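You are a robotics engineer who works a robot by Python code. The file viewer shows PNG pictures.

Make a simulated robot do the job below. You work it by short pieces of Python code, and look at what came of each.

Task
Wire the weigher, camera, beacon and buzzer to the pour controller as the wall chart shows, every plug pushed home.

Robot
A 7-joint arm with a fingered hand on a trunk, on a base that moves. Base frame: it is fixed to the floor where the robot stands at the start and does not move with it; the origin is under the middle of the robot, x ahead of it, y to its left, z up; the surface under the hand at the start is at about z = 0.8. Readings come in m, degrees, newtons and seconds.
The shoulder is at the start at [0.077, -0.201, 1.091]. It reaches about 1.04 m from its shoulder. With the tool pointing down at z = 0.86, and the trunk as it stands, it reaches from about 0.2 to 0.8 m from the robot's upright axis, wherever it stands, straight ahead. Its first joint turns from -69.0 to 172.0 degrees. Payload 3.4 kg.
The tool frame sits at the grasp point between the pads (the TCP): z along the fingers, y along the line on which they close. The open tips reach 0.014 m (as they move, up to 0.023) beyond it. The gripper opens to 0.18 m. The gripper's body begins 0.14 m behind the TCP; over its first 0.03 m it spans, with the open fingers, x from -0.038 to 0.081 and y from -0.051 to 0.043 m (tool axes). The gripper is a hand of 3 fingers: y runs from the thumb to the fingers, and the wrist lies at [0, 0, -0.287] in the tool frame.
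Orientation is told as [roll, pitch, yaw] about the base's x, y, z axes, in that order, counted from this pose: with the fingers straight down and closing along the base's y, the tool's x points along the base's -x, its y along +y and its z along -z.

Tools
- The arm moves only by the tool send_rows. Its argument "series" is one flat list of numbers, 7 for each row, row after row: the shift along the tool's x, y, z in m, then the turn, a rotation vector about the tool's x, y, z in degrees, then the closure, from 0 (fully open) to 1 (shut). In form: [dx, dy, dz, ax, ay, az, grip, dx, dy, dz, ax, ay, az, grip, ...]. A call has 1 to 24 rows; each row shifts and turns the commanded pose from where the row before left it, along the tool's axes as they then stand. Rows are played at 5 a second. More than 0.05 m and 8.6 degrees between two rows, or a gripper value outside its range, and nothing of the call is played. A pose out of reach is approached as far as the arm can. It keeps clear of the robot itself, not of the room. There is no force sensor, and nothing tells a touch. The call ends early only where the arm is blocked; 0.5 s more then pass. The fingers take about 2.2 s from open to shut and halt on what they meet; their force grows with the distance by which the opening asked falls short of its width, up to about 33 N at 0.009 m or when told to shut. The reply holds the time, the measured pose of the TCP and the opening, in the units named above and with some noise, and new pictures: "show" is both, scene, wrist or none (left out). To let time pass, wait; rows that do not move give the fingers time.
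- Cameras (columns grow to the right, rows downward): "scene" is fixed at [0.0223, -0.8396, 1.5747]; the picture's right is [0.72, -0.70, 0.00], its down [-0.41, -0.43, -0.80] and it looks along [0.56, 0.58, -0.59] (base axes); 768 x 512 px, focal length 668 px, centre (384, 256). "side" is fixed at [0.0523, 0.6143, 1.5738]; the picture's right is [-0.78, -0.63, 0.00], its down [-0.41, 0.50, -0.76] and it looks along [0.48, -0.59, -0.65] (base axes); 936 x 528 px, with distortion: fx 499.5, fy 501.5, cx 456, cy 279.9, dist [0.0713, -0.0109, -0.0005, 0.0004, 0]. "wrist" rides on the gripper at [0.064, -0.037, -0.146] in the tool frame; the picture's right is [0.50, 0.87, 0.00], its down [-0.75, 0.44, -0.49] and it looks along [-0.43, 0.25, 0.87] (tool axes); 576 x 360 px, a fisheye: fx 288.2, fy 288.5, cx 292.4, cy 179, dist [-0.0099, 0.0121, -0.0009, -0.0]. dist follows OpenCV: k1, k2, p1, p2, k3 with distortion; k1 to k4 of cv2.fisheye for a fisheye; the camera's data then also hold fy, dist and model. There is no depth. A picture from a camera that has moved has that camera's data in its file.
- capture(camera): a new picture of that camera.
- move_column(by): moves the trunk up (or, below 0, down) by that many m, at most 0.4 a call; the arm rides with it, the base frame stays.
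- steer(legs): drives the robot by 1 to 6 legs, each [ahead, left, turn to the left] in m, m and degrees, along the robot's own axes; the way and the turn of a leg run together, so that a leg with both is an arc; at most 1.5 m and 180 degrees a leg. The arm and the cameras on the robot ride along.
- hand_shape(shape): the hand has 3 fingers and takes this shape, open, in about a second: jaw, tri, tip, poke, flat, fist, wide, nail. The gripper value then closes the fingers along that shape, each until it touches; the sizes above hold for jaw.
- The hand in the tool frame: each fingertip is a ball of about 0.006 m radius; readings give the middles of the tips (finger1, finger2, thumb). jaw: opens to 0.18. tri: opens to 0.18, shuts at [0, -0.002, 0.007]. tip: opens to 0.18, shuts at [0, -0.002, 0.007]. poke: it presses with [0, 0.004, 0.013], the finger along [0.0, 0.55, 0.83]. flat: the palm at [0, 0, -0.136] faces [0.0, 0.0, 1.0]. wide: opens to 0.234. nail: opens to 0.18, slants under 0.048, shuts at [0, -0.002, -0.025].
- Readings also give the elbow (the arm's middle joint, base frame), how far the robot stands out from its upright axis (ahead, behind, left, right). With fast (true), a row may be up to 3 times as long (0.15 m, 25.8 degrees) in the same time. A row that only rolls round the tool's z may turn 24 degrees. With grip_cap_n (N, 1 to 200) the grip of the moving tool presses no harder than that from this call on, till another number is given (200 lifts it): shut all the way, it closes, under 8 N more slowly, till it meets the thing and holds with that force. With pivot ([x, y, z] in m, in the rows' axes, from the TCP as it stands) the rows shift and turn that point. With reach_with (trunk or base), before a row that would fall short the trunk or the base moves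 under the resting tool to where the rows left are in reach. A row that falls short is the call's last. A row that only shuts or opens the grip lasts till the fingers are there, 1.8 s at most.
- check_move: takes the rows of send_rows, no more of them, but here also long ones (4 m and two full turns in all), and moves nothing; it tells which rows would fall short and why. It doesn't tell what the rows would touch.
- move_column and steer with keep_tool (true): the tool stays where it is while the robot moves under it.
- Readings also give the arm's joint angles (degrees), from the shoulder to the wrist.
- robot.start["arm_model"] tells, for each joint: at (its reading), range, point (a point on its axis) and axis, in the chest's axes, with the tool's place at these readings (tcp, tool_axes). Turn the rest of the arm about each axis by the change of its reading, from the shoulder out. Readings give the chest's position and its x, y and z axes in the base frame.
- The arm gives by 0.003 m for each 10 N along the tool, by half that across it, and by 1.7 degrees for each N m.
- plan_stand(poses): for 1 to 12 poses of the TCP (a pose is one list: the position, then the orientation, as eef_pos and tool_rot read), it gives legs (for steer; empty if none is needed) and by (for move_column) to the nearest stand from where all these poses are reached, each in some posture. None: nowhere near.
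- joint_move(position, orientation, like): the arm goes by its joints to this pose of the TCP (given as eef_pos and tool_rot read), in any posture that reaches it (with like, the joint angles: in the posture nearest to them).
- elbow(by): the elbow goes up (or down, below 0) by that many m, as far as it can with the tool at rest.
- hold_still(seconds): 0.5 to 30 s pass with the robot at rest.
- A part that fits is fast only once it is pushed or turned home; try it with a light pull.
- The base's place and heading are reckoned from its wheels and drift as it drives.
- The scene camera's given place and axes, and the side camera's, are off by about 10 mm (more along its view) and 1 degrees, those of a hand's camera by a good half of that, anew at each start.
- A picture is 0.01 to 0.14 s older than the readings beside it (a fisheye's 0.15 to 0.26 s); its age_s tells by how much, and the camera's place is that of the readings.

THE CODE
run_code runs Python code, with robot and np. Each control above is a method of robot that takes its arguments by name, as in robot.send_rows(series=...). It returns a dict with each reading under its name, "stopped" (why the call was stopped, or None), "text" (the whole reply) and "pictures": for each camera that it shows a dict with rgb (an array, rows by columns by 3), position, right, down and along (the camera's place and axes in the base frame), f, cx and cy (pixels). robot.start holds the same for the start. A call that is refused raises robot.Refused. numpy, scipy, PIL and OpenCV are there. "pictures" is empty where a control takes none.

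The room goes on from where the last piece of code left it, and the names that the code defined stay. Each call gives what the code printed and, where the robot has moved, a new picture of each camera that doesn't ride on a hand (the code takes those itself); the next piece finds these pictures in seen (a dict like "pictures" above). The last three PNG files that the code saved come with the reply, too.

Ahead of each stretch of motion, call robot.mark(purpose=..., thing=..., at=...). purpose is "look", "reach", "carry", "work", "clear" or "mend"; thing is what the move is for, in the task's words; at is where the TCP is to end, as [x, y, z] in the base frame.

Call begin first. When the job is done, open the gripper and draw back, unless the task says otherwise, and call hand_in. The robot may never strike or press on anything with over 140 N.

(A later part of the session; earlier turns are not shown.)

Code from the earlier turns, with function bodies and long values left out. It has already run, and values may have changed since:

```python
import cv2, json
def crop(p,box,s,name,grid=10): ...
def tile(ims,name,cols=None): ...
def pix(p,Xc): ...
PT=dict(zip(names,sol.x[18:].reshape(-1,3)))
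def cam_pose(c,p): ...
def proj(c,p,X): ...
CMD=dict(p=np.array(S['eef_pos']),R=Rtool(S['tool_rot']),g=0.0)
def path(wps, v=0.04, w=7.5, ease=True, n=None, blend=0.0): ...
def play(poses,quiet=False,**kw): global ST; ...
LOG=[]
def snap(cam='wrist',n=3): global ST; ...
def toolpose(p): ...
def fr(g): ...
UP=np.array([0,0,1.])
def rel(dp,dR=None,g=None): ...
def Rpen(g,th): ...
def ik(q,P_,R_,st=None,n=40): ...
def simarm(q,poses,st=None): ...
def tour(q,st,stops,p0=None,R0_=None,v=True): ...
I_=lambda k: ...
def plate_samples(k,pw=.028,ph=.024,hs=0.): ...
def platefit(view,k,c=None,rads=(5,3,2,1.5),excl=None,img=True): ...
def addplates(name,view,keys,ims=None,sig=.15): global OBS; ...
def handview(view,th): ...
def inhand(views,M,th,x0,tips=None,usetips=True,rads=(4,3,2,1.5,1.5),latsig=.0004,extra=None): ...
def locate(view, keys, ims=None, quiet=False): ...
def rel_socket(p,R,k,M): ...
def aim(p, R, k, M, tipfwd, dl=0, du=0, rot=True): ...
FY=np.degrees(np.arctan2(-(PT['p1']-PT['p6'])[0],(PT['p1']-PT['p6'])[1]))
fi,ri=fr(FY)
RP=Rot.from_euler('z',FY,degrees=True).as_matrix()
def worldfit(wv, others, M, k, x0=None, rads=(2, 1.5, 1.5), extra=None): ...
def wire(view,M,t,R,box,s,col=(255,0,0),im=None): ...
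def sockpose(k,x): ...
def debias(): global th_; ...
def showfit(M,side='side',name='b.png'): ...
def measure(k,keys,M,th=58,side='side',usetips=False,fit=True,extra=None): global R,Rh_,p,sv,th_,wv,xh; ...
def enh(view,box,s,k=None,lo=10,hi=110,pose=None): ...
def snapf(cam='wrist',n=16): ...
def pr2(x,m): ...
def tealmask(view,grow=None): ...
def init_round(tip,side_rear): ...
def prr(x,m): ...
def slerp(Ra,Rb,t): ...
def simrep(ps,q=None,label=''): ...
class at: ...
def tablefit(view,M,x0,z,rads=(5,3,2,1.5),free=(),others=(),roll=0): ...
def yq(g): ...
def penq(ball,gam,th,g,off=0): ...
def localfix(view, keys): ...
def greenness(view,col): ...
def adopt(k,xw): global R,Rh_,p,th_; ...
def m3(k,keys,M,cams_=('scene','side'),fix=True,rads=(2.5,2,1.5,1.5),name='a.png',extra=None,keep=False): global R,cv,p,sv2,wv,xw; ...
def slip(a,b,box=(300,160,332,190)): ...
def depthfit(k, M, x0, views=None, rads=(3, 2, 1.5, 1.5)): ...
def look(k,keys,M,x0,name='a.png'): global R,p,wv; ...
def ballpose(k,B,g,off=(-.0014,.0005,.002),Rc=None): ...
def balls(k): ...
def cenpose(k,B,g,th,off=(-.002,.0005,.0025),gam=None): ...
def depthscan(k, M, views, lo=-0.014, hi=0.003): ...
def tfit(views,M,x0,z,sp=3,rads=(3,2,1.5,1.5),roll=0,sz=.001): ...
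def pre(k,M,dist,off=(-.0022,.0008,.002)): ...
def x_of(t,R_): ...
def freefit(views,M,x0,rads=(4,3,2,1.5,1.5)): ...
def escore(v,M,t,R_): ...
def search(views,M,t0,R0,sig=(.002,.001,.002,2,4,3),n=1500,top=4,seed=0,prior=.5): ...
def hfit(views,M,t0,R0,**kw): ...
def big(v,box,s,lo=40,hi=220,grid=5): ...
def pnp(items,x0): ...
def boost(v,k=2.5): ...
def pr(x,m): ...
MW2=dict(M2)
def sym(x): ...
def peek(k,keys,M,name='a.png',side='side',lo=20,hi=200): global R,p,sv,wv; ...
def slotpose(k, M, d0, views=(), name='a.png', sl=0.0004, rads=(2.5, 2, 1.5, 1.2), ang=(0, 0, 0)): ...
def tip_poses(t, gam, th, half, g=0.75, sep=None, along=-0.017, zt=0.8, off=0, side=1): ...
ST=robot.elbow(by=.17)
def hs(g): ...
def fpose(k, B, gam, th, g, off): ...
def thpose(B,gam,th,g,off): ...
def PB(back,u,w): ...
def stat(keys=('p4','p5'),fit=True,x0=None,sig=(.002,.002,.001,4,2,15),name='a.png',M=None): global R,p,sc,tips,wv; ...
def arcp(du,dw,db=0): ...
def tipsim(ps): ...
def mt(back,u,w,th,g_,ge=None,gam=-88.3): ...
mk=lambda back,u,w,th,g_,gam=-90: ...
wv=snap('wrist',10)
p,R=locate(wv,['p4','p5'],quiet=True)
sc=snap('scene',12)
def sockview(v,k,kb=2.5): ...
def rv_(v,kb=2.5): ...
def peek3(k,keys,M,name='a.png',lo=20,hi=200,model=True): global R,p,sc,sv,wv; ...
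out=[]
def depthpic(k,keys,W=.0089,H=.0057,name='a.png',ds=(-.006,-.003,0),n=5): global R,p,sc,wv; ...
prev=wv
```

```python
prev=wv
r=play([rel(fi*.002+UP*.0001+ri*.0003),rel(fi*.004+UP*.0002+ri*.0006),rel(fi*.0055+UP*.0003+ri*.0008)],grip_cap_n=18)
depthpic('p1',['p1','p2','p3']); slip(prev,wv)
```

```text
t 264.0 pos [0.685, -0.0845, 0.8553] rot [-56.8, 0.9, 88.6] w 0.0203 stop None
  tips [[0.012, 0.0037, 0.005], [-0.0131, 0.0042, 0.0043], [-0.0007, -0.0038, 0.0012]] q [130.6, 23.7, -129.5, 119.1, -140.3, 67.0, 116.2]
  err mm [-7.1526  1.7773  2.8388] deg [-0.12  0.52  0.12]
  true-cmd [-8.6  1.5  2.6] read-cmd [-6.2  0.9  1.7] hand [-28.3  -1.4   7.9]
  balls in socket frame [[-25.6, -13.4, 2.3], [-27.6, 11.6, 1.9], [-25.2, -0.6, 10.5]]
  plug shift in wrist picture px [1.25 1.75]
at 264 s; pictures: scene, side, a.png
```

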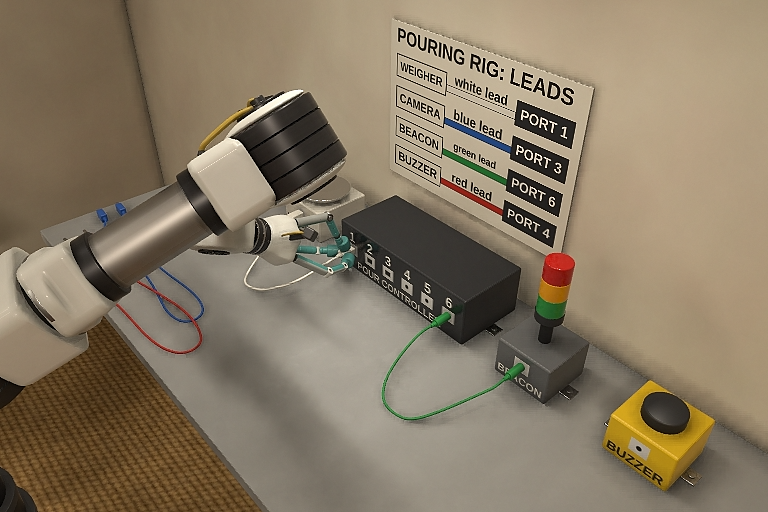

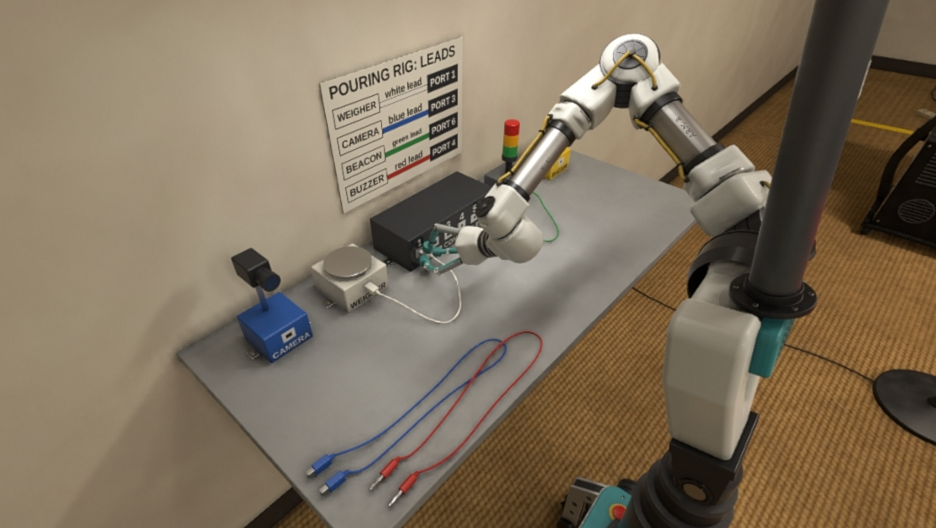

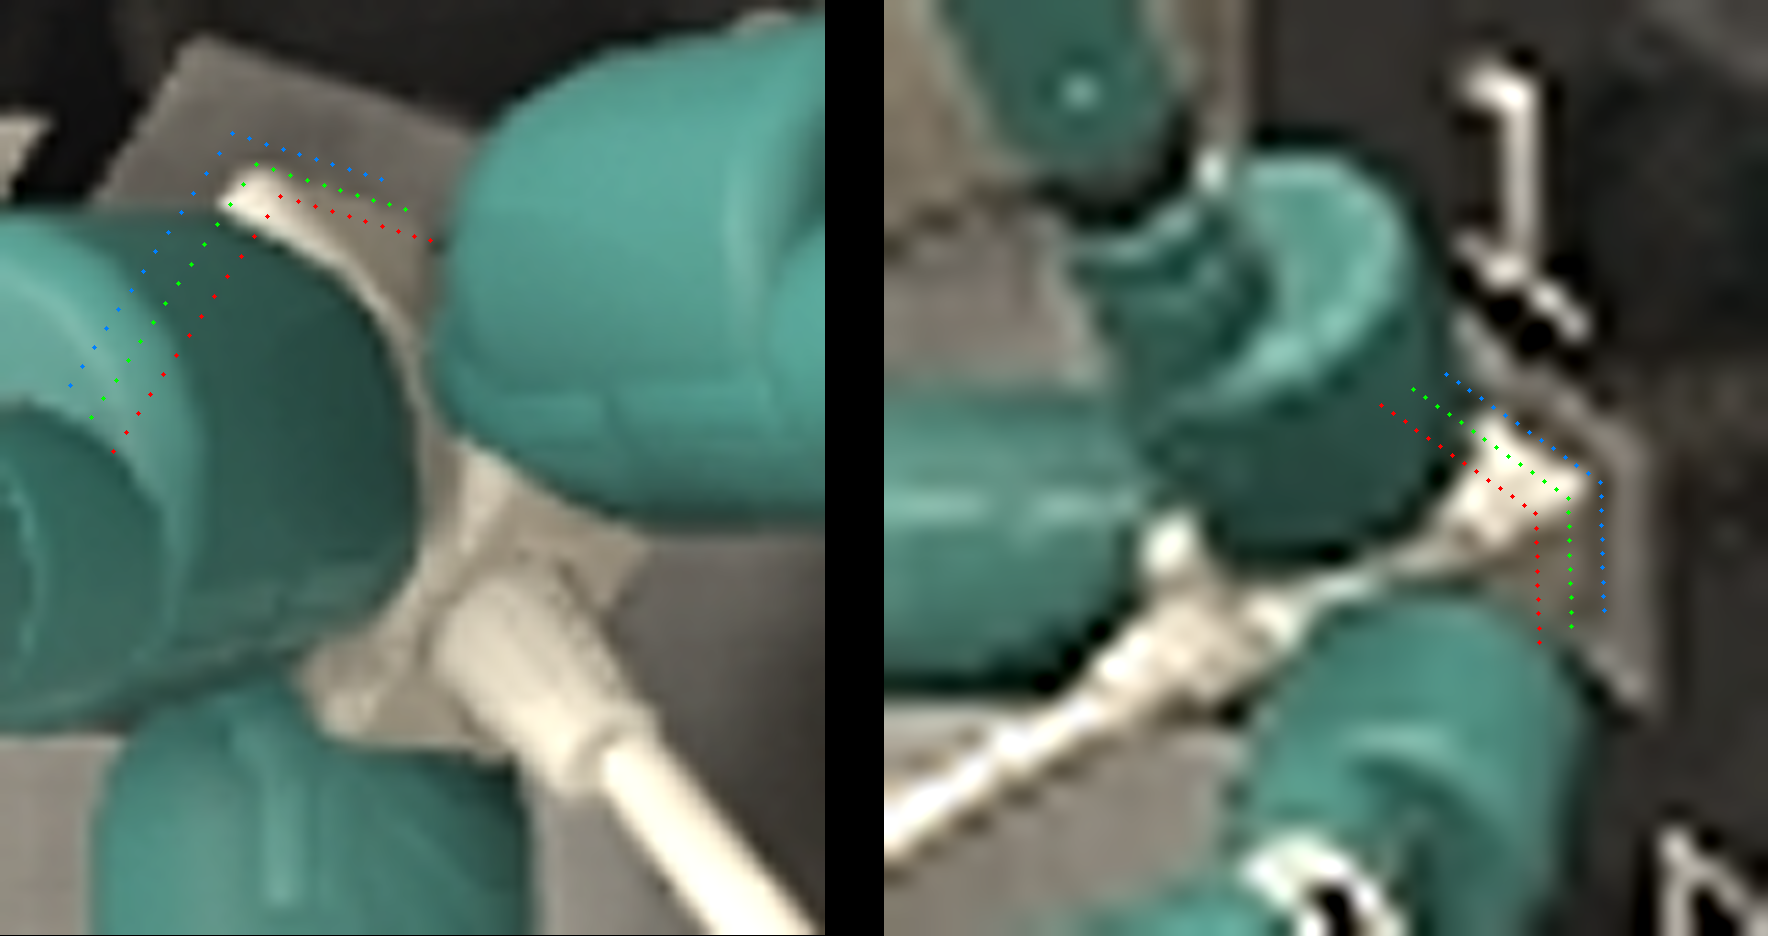

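```python
prev=wv; sc0=sc
r=play([rel(fi*.002-UP*.0001),rel(fi*.004-UP*.0002+ri*.0001)],grip_cap_n=19)
depthpic('p1',['p1','p2','p3']); slip(prev,wv)
```

```text
t 264.9 pos [0.6879, -0.084, 0.8543] rot [-56.7, 0.9, 88.6] w 0.019 stop None
  tips [[0.0112, 0.0049, 0.0052], [-0.0124, 0.005, 0.0056], [0.0002, -0.0027, 0.0022]] q [130.3, 23.7, -129.4, 118.5, -140.0, 66.6, 115.8]
  err mm [-8.2373  2.6415  2.0388] deg [-0.11  0.61  0.12]
  true-cmd [-9.   2.4  1.9] read-cmd [-9.3  2.3  1.8] hand [-24.7  -0.6   7. ]
  balls in socket frame [[-22.5, -11.9, 0.2], [-23.2, 11.7, -0.5], [-21.3, -0.7, 8.0]]
  plug shift in wrist picture px [1.25 1.5 ]
at 265 s; pictures: scene, side, a.png
```

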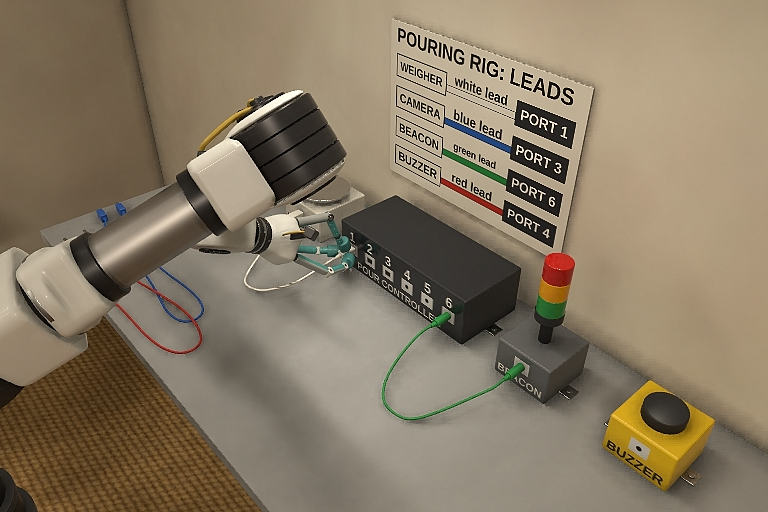

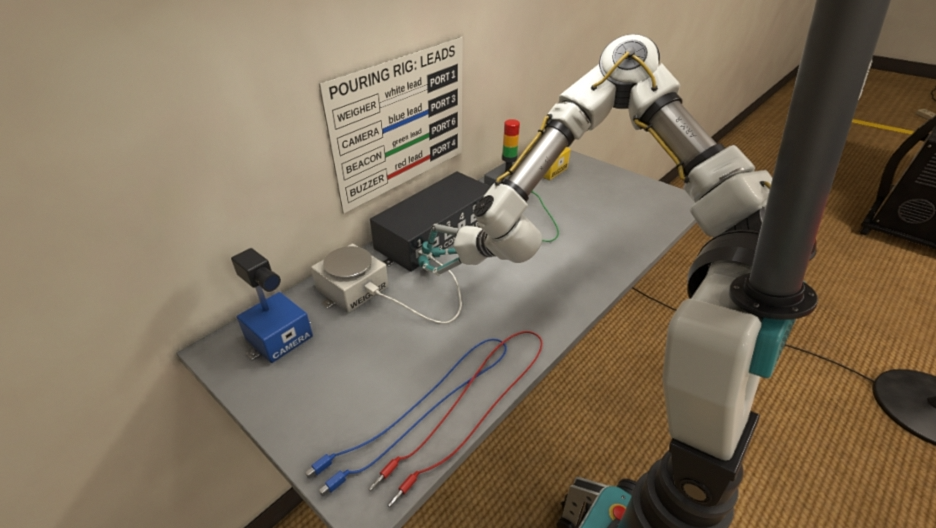

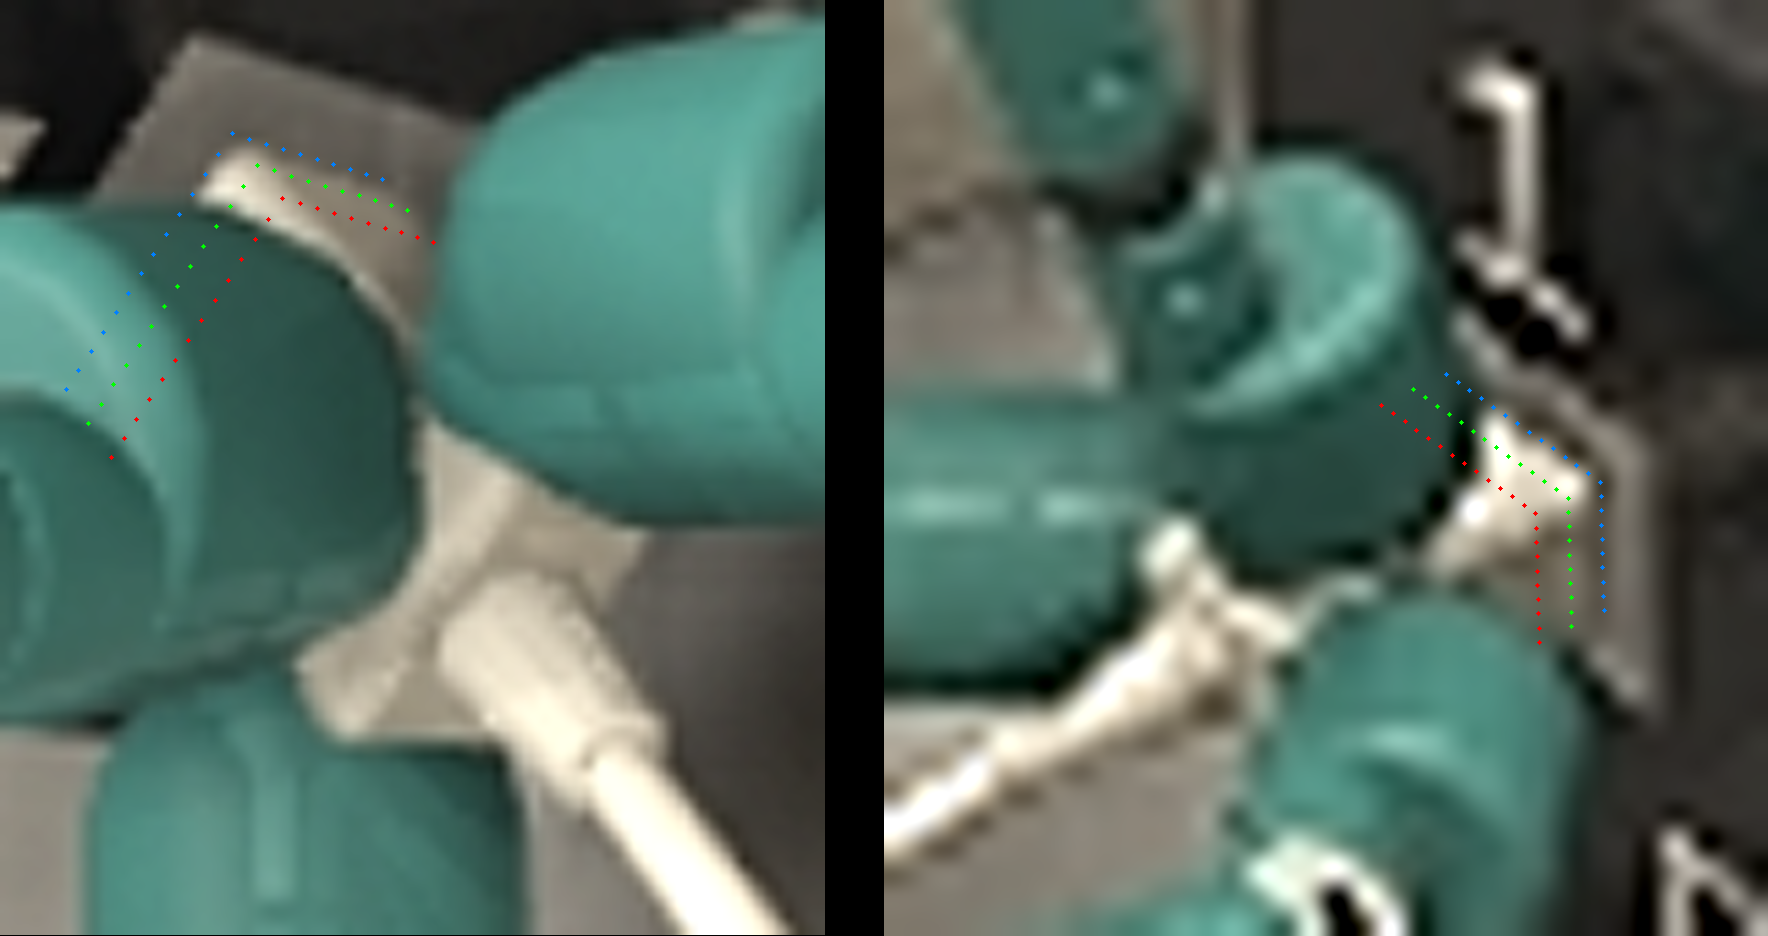

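```python
out=[]
for v,k in [(LOG[203],'pW'),(LOG[207],'pW'),(wv,'p1')]:
    o,Rc=v['rpose']; u=pix(v,(PT[k]-o)@Rc)[0]; b=np.array([u[0]-15,u[1]-26,u[0]+29,u[1]+18]).round().astype(int)
    im=big(v,b,14,0,200,0)
    for d,col in ((-.003,(0,255,0)),(0,(0,128,255))):
        X=np.array([PT[k]+d*fi+ri*.0089+UP*z for z in np.linspace(-.0057,.0057,12)]+[PT[k]+d*fi+ri*y+UP*.0057 for y in np.linspace(0,.0089,8)])
        for q in pix(v,(X-o)@Rc): cv2.circle(im,tuple(((q-b[:2]+.5)*14).astype(int)),2,col,-1)
    out.append(im)
tile(out,'a.png',3)
```

```text
at 265 s; pictures: a.png
```

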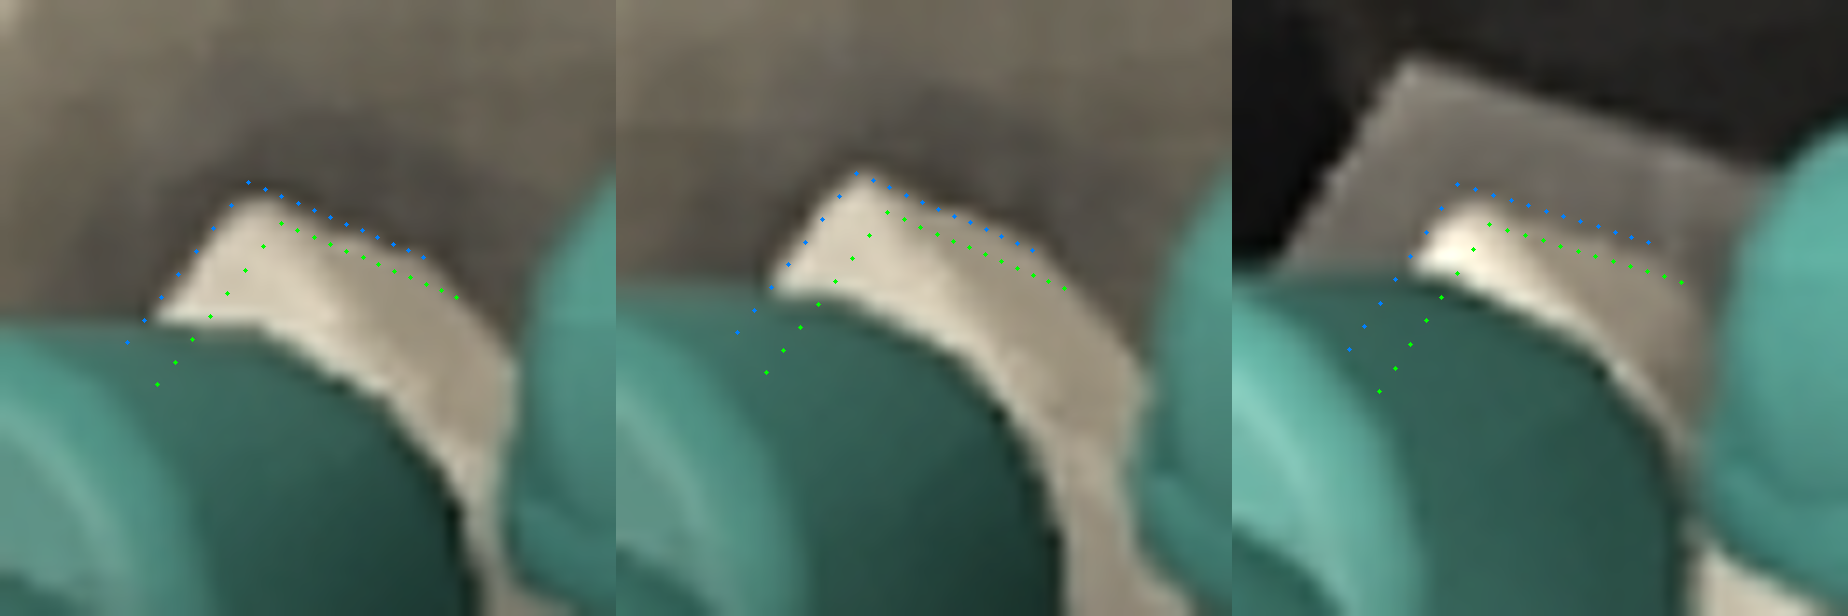

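```python
prev=wv; sc1=snap('scene',10)
r=play([rel(fi*.0015),rel(fi*.0028+ri*.0002)],grip_cap_n=20)
depthpic('p1',['p1','p2','p3'],n=8); slip(prev,wv)
def cmp2(a,b,k,name='b.png',box=(-12,-10,8,10),s=30):
    u=proj(a['cam'],a,PT[k])[0]; bx=(np.r_[u,u]+box).round().astype(int)
    d=np.clip(128+3*(b['rgb'].astype(float)-a['rgb']),0,255).astype(np.uint8)
    tile([crop(a,bx,s,None,0),crop(b,bx,s,None,0),crop(d,bx,s,None,0)],name)
cmp2(sc1,sc,'p1')
```

```text
t 266.0 pos [0.6883, -0.0828, 0.8552] rot [-56.6, 1.0, 88.7] w 0.0214 stop None
  tips [[0.0112, 0.0049, 0.0052], [-0.0124, 0.005, 0.0056], [-0.0001, -0.0018, 0.0012]] q [130.3, 23.8, -129.4, 118.3, -140.1, 66.2, 115.5]
  err mm [-10.6179   4.2261   2.9388] deg [-0.21  0.72  0.22]
  true-cmd [-10.7   2.8   1.6] read-cmd [-10.9   1.8   1.1] hand [-23.5  -0.4   6.7]
  balls in socket frame [[-21.4, -11.6, -0.0], [-22.2, 12.0, -0.7], [-21.6, -0.2, 7.6]]
  plug shift in wrist picture px [0.   1.25]
at 266 s; pictures: scene, side, a.png, b.png
```

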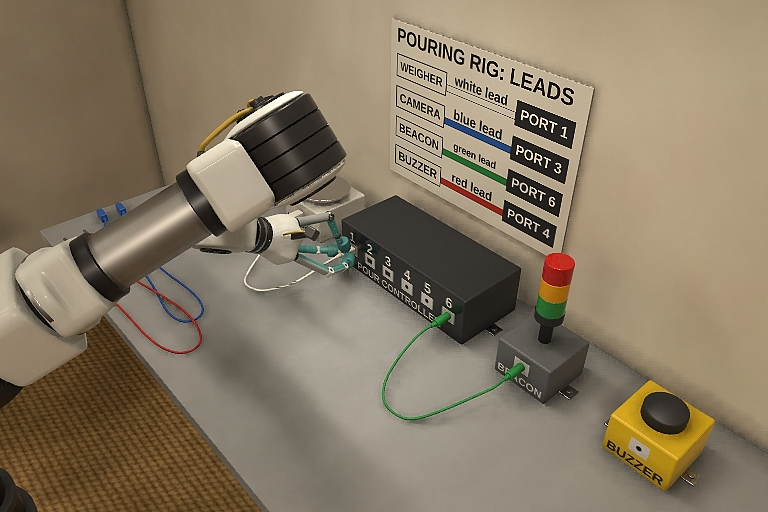

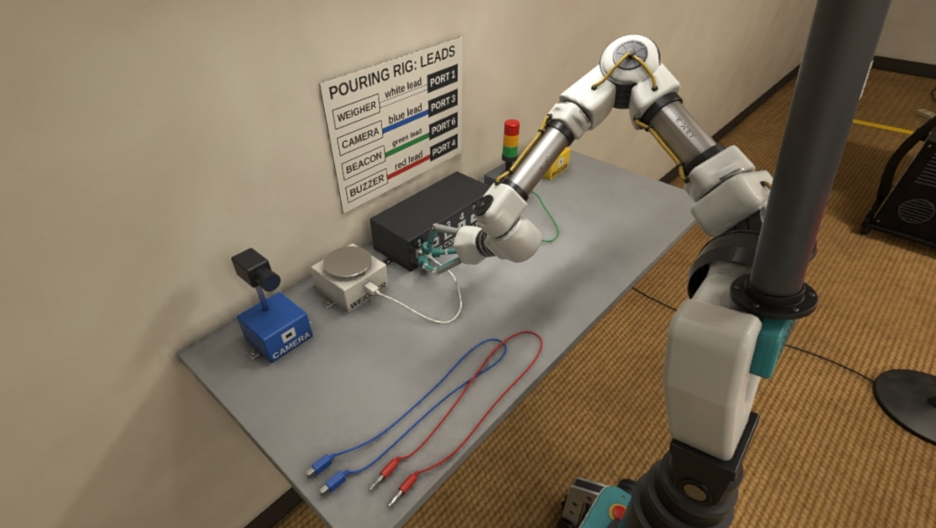

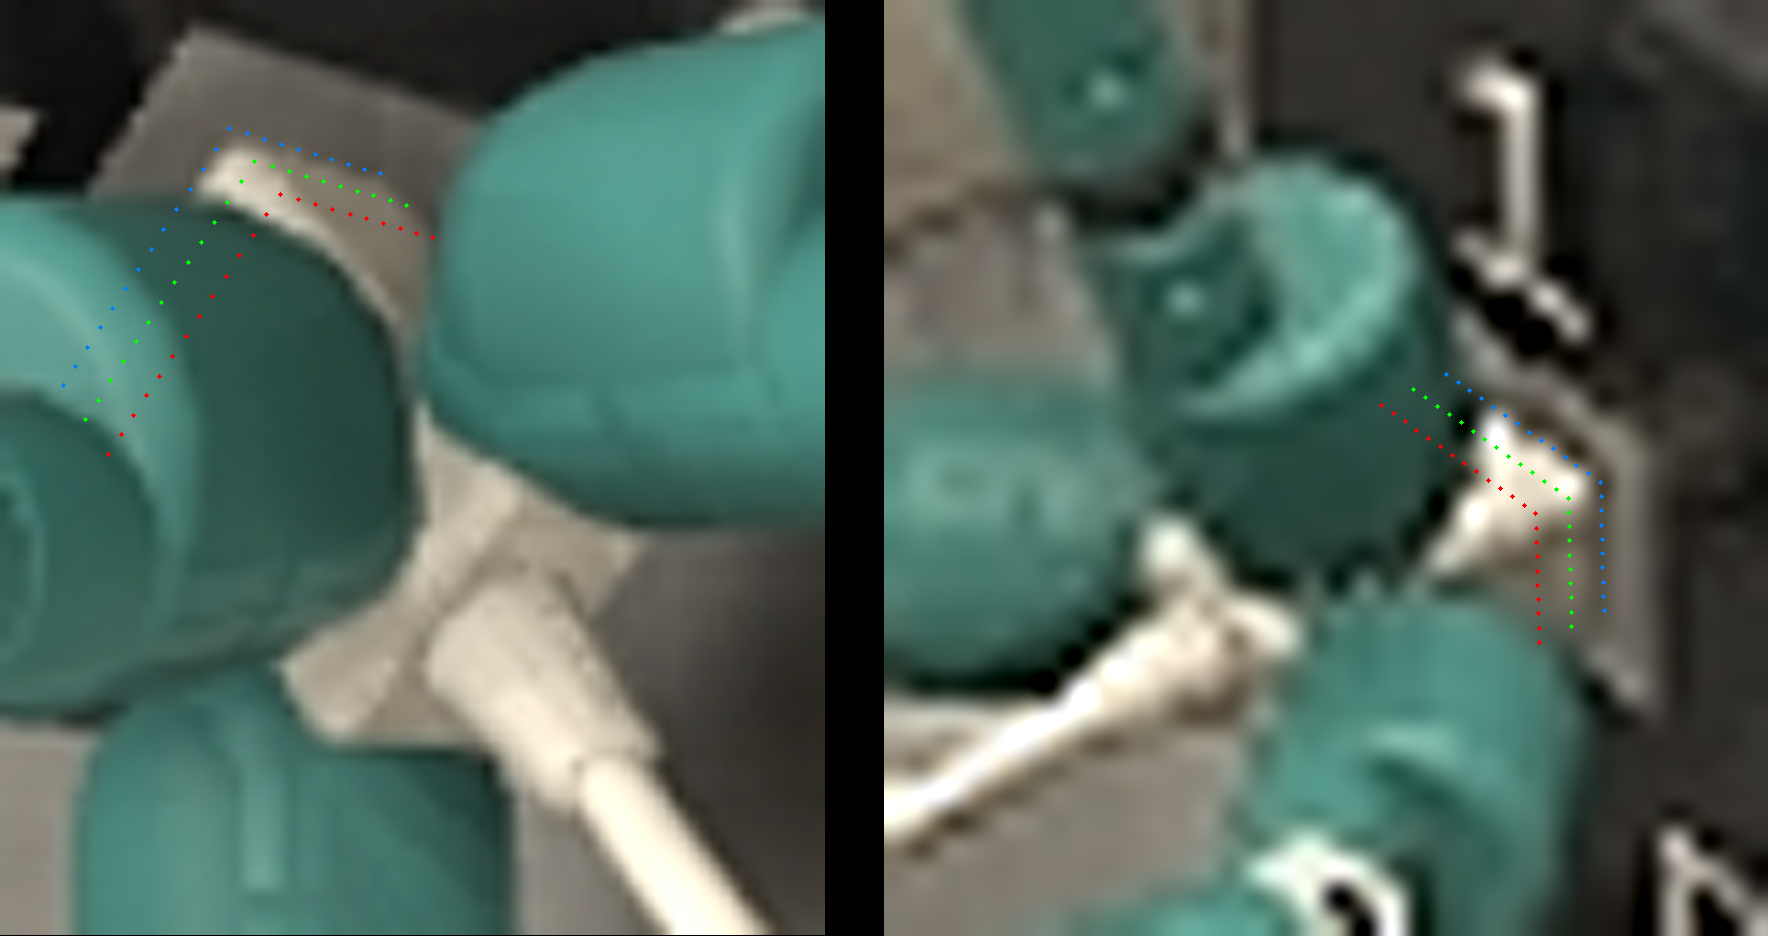

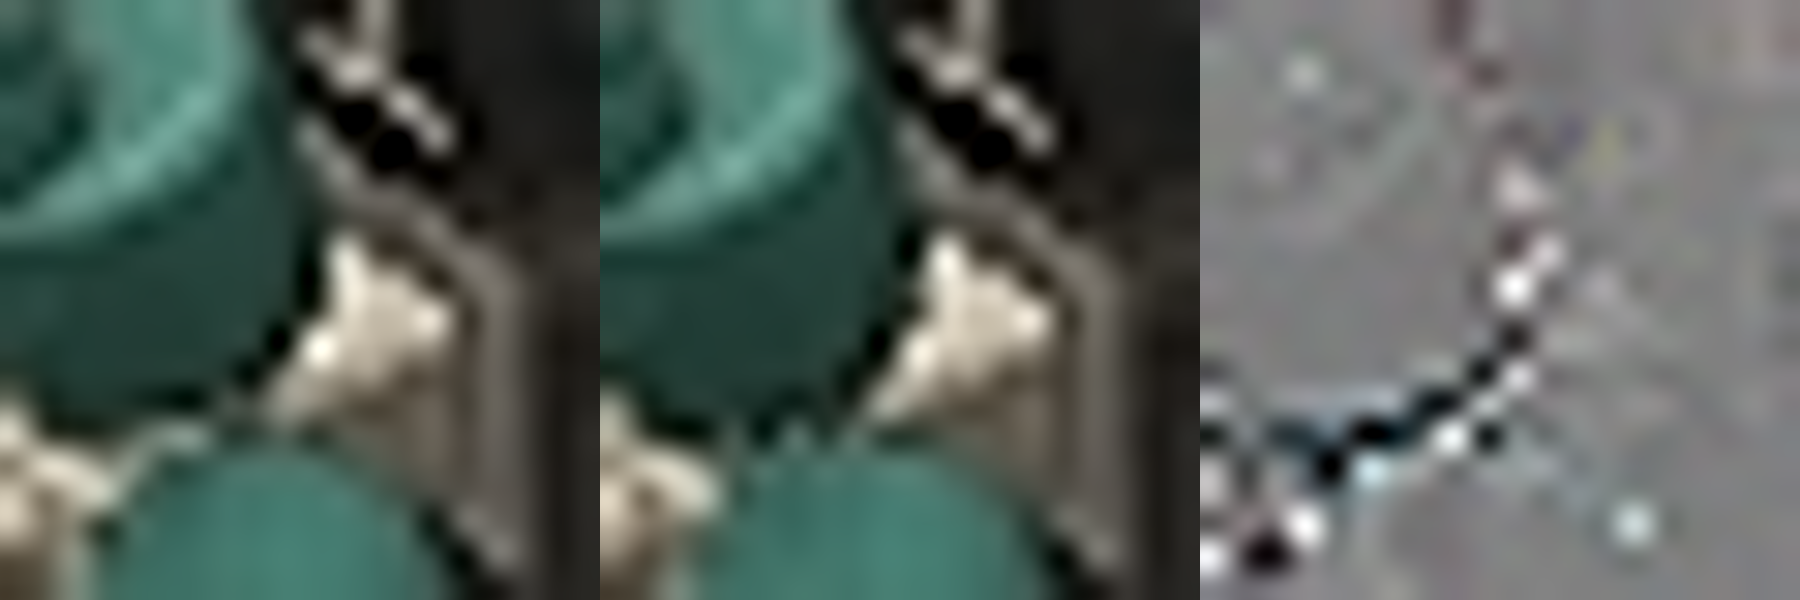

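```python
sc1=sc
r=play([rel(-fi*a*1e-3-ri*l*1e-3-UP*u*1e-3,g=g_) for a,l,u,g_ in ((3.5,.3,.2,.96),(7.5,.6,.4,.955),(11,.9,.6,.95),(13,1,.7,.95),(14.5,1,.7,.95))],grip_cap_n=9)
depthpic('p1',['p1','p2','p3'],n=8); cmp2(sc1,sc,'p1')
```

```text
t 267.5 pos [0.6856, -0.0845, 0.8535] rot [-57.3, 0.9, 88.5] w 0.0185 stop None
  tips [[0.0115, 0.004, 0.0056], [-0.0156, 0.0036, 0.0064], [0.0003, -0.0062, 0.0029]] q [130.0, 23.9, -128.9, 119.8, -141.1, 68.3, 116.6]
  err mm [1.0842 0.5698 1.9388] deg [-0.13  0.02  0.03]
  true-cmd [0.9 1.1 1.3] read-cmd [-0.   0.5  2.3] hand [-26.5  -1.1   5.7]
  balls in socket frame [[-23.5, -12.6, -0.5], [-23.6, 14.5, -1.0], [-20.7, -1.2, 9.3]]
at 268 s; pictures: scene, side, a.png, b.png
```

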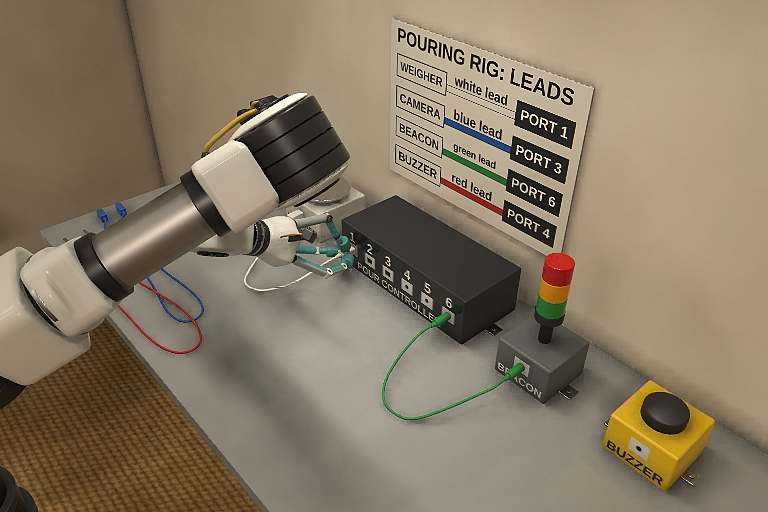

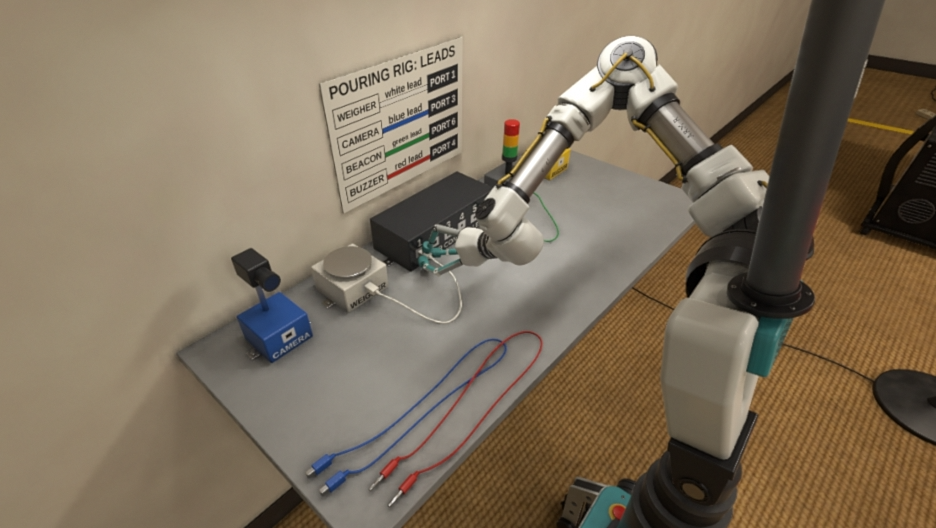

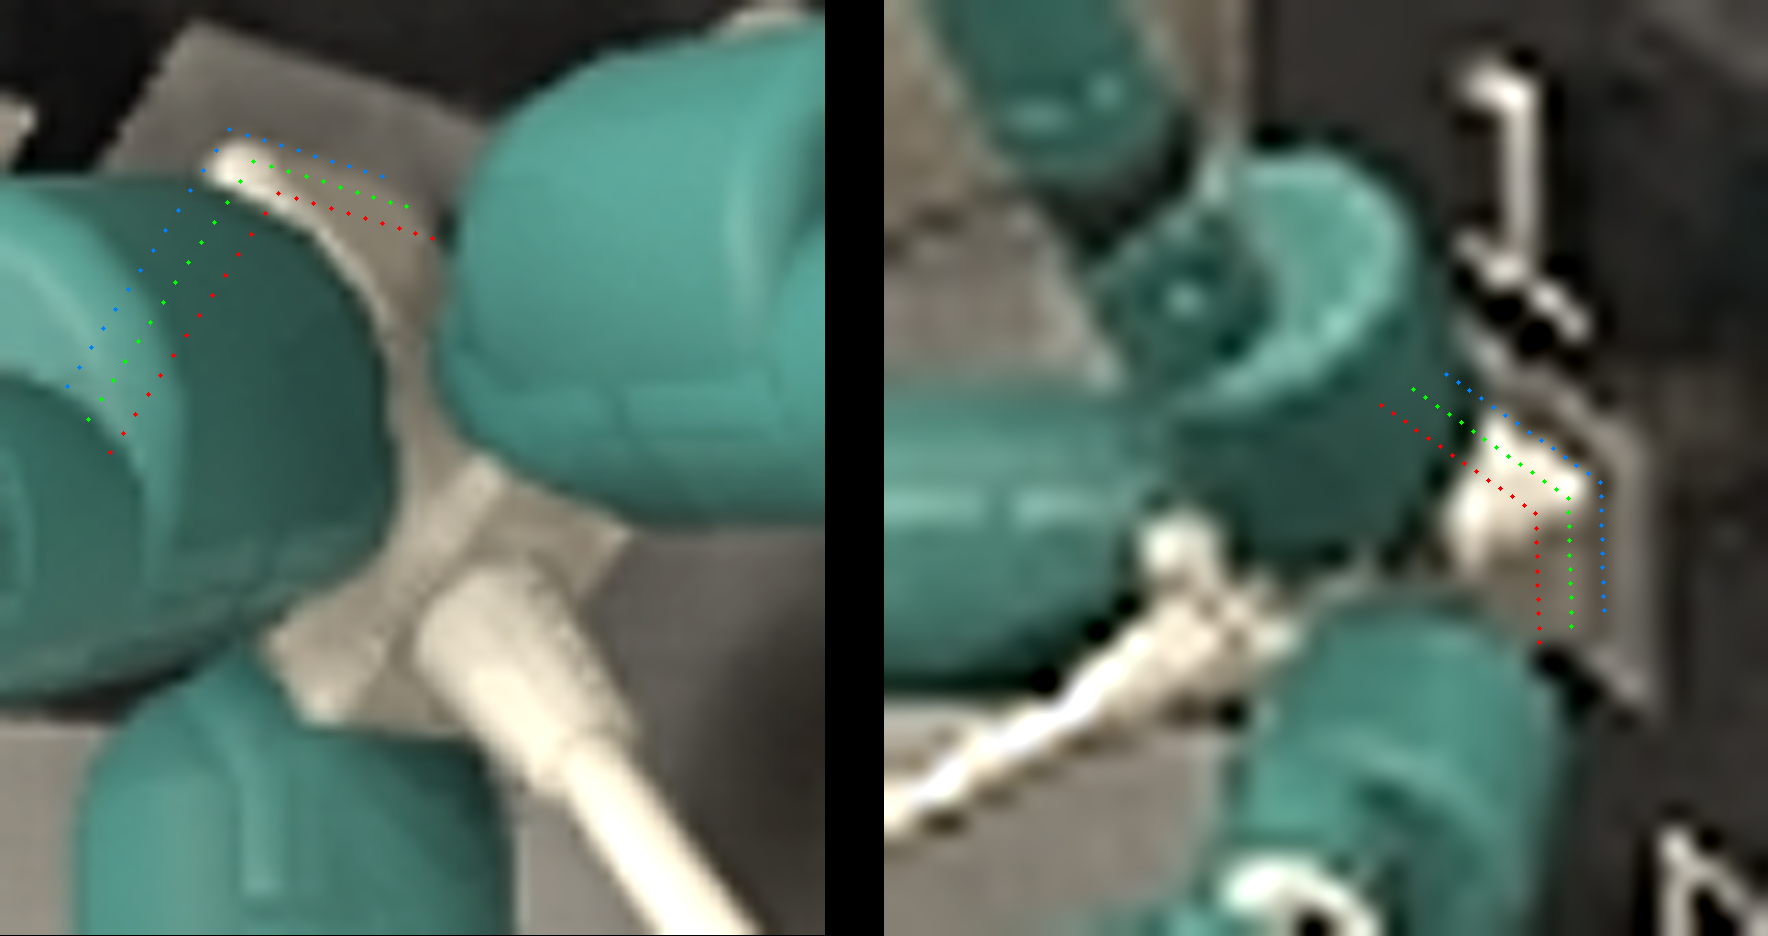

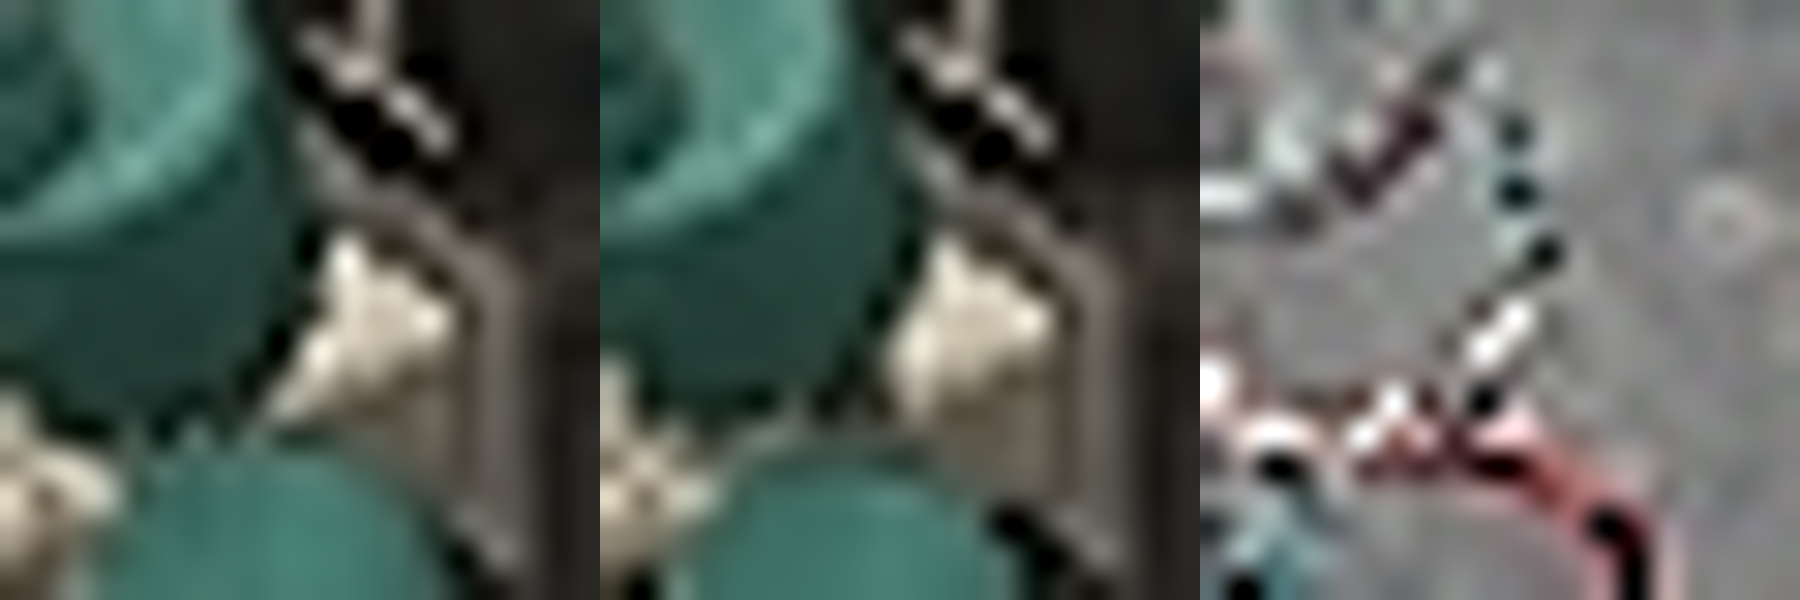

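```python
t=np.array([0.3581,0.3579,0.8066]); fB,rB=fr(90.9); off=np.array([-.002,0,.002])
pull=[rel(-fi*.001),rel(-fi*.002),rel(-fi*.002)]
C=pull[-1]
op=(C[0]+UP*.001+fi*.001,C[1],.85)
w1=(C[0]-fi*.035+UP*.022,Rpen(-2,55),.83); w2=(np.array([.57,-.01,.95]),Rpen(25,53),.83); w3=(np.array([.40,.25,.92]),Rpen(75,52),.83)
pg=penq(PB(24,0,34),90.9,52,.83,off)
with at(op): ps=path([w1,w2,w3,pg],v=.045,w=7.5,blend=1.5)
q=simrep(ps); o=simarm(ST['joint angles'],ps)
for a in o[::3]: print(a[0].round(),a[1][3].round(2),a[1][5].round(2))
gp=penq(PB(22,0,6.2),90.9,52,.83,off)
with at(pg): q2=simrep(path([gp]),q)
p4=(PT['p4']-fi*.07+UP*.007,Rpen(FY,54),.935)
with at(gp): ps2=path([(gp[0]+[0,-.01,.08],Rpen(88,52),.935),(np.array([.46,.1,.98]),Rpen(50,53),.935),(np.array([.59,-.19,.90]),Rpen(3,54),.935),p4],v=.045,blend=1.5)
q3=simrep(ps2,q2); o=simarm(q2,ps2)
for a in o[::3]: print(a[0].round(),a[1][3].round(2),a[1][5].round(2))
```

```text
17 rows end [ 130.   -4. -116.  114. -144.   11.   82.] elb [ 0.42 -0.14  1.27] low 1.26 marg [23. 19. 18.  8. 20. 46. 55.] err 0.0 dq 6.0
[ 131.   25. -129.  122. -140.   68.  117.] [ 0.4  -0.34  1.26] [ 0.43 -0.08  1.02]
[ 142.   31. -126.  132. -133.   59.  107.] [ 0.35 -0.37  1.31] [ 0.38 -0.09  1.08]
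[ 147.   31. -124.  136. -129.   43.   96.] [ 0.32 -0.38  1.33] [ 0.35 -0.09  1.12]
[ 144.   23. -118.  135. -133.   34.   92.] [ 0.35 -0.32  1.33] [ 0.34 -0.04  1.11]
[ 140.   11. -115.  127. -136.   22.   87.] [ 0.38 -0.24  1.33] [0.34 0.02 1.09]
[ 131.   -2. -116.  116. -143.   12.   82.] [ 0.41 -0.16  1.28] [0.36 0.1  1.03]
 1 rows end [ 125.   -4. -117.  113. -146.   13.   81.] elb [ 0.43 -0.14  1.24] low 1.24 marg [ 45.  19.  30.  31.  18. 102.  91.] err 0.0 dq 0
 19 rows end [ 128.   59. -126.  131. -145.   65.   95.] elb [ 0.28 -0.51  1.18] low 1.18 marg [16. 19. 21.  1. 19. 50. 77.] err 0.0 dq 14.0
[ 128.   -4. -116.  114. -145.   13.   81.] [ 0.42 -0.14  1.26] [0.36 0.11 1.01]
[ 140.    5. -114.  124. -136.   17.   86.] [ 0.38 -0.2   1.33] [0.34 0.06 1.09]
[ 148.   21. -116.  135. -129.   28.   90.] [ 0.34 -0.31  1.36] [ 0.32 -0.03  1.13]
[ 154.   33. -123.  141. -126.   37.   93.] [ 0.29 -0.38  1.36] [ 0.31 -0.1   1.14]
[ 139.   52. -117.  143. -129.   57.   85.] [ 0.29 -0.48  1.25] [ 0.32 -0.15  1.11]
[ 135.   59. -123.  140. -137.   65.   90.] [ 0.27 -0.51  1.21] [ 0.35 -0.19  1.07]
[ 128.   59. -126.  131. -145.   65.   95.] [ 0.28 -0.51  1.18] [ 0.4  -0.21  1.02]
at 268 s; pictures: none, as the robot has not moved
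```

```python
r=play(pull[:2],quiet=True); depthpic('p1',['p1','p2','p3'],n=6); cmp2(sc1,sc,'p1')
```

```text
true-cmd [2.  1.  1.5] read-cmd [ 1.2 -0.4  1.9] hand [-27.3  -1.2   5.9]
  balls in socket frame [[-23.5, -13.6, 0.4], [-24.5, 14.4, -0.8], [-21.6, -1.2, 9.6]]
at 268 s; pictures: scene, side, a.png, b.png
```

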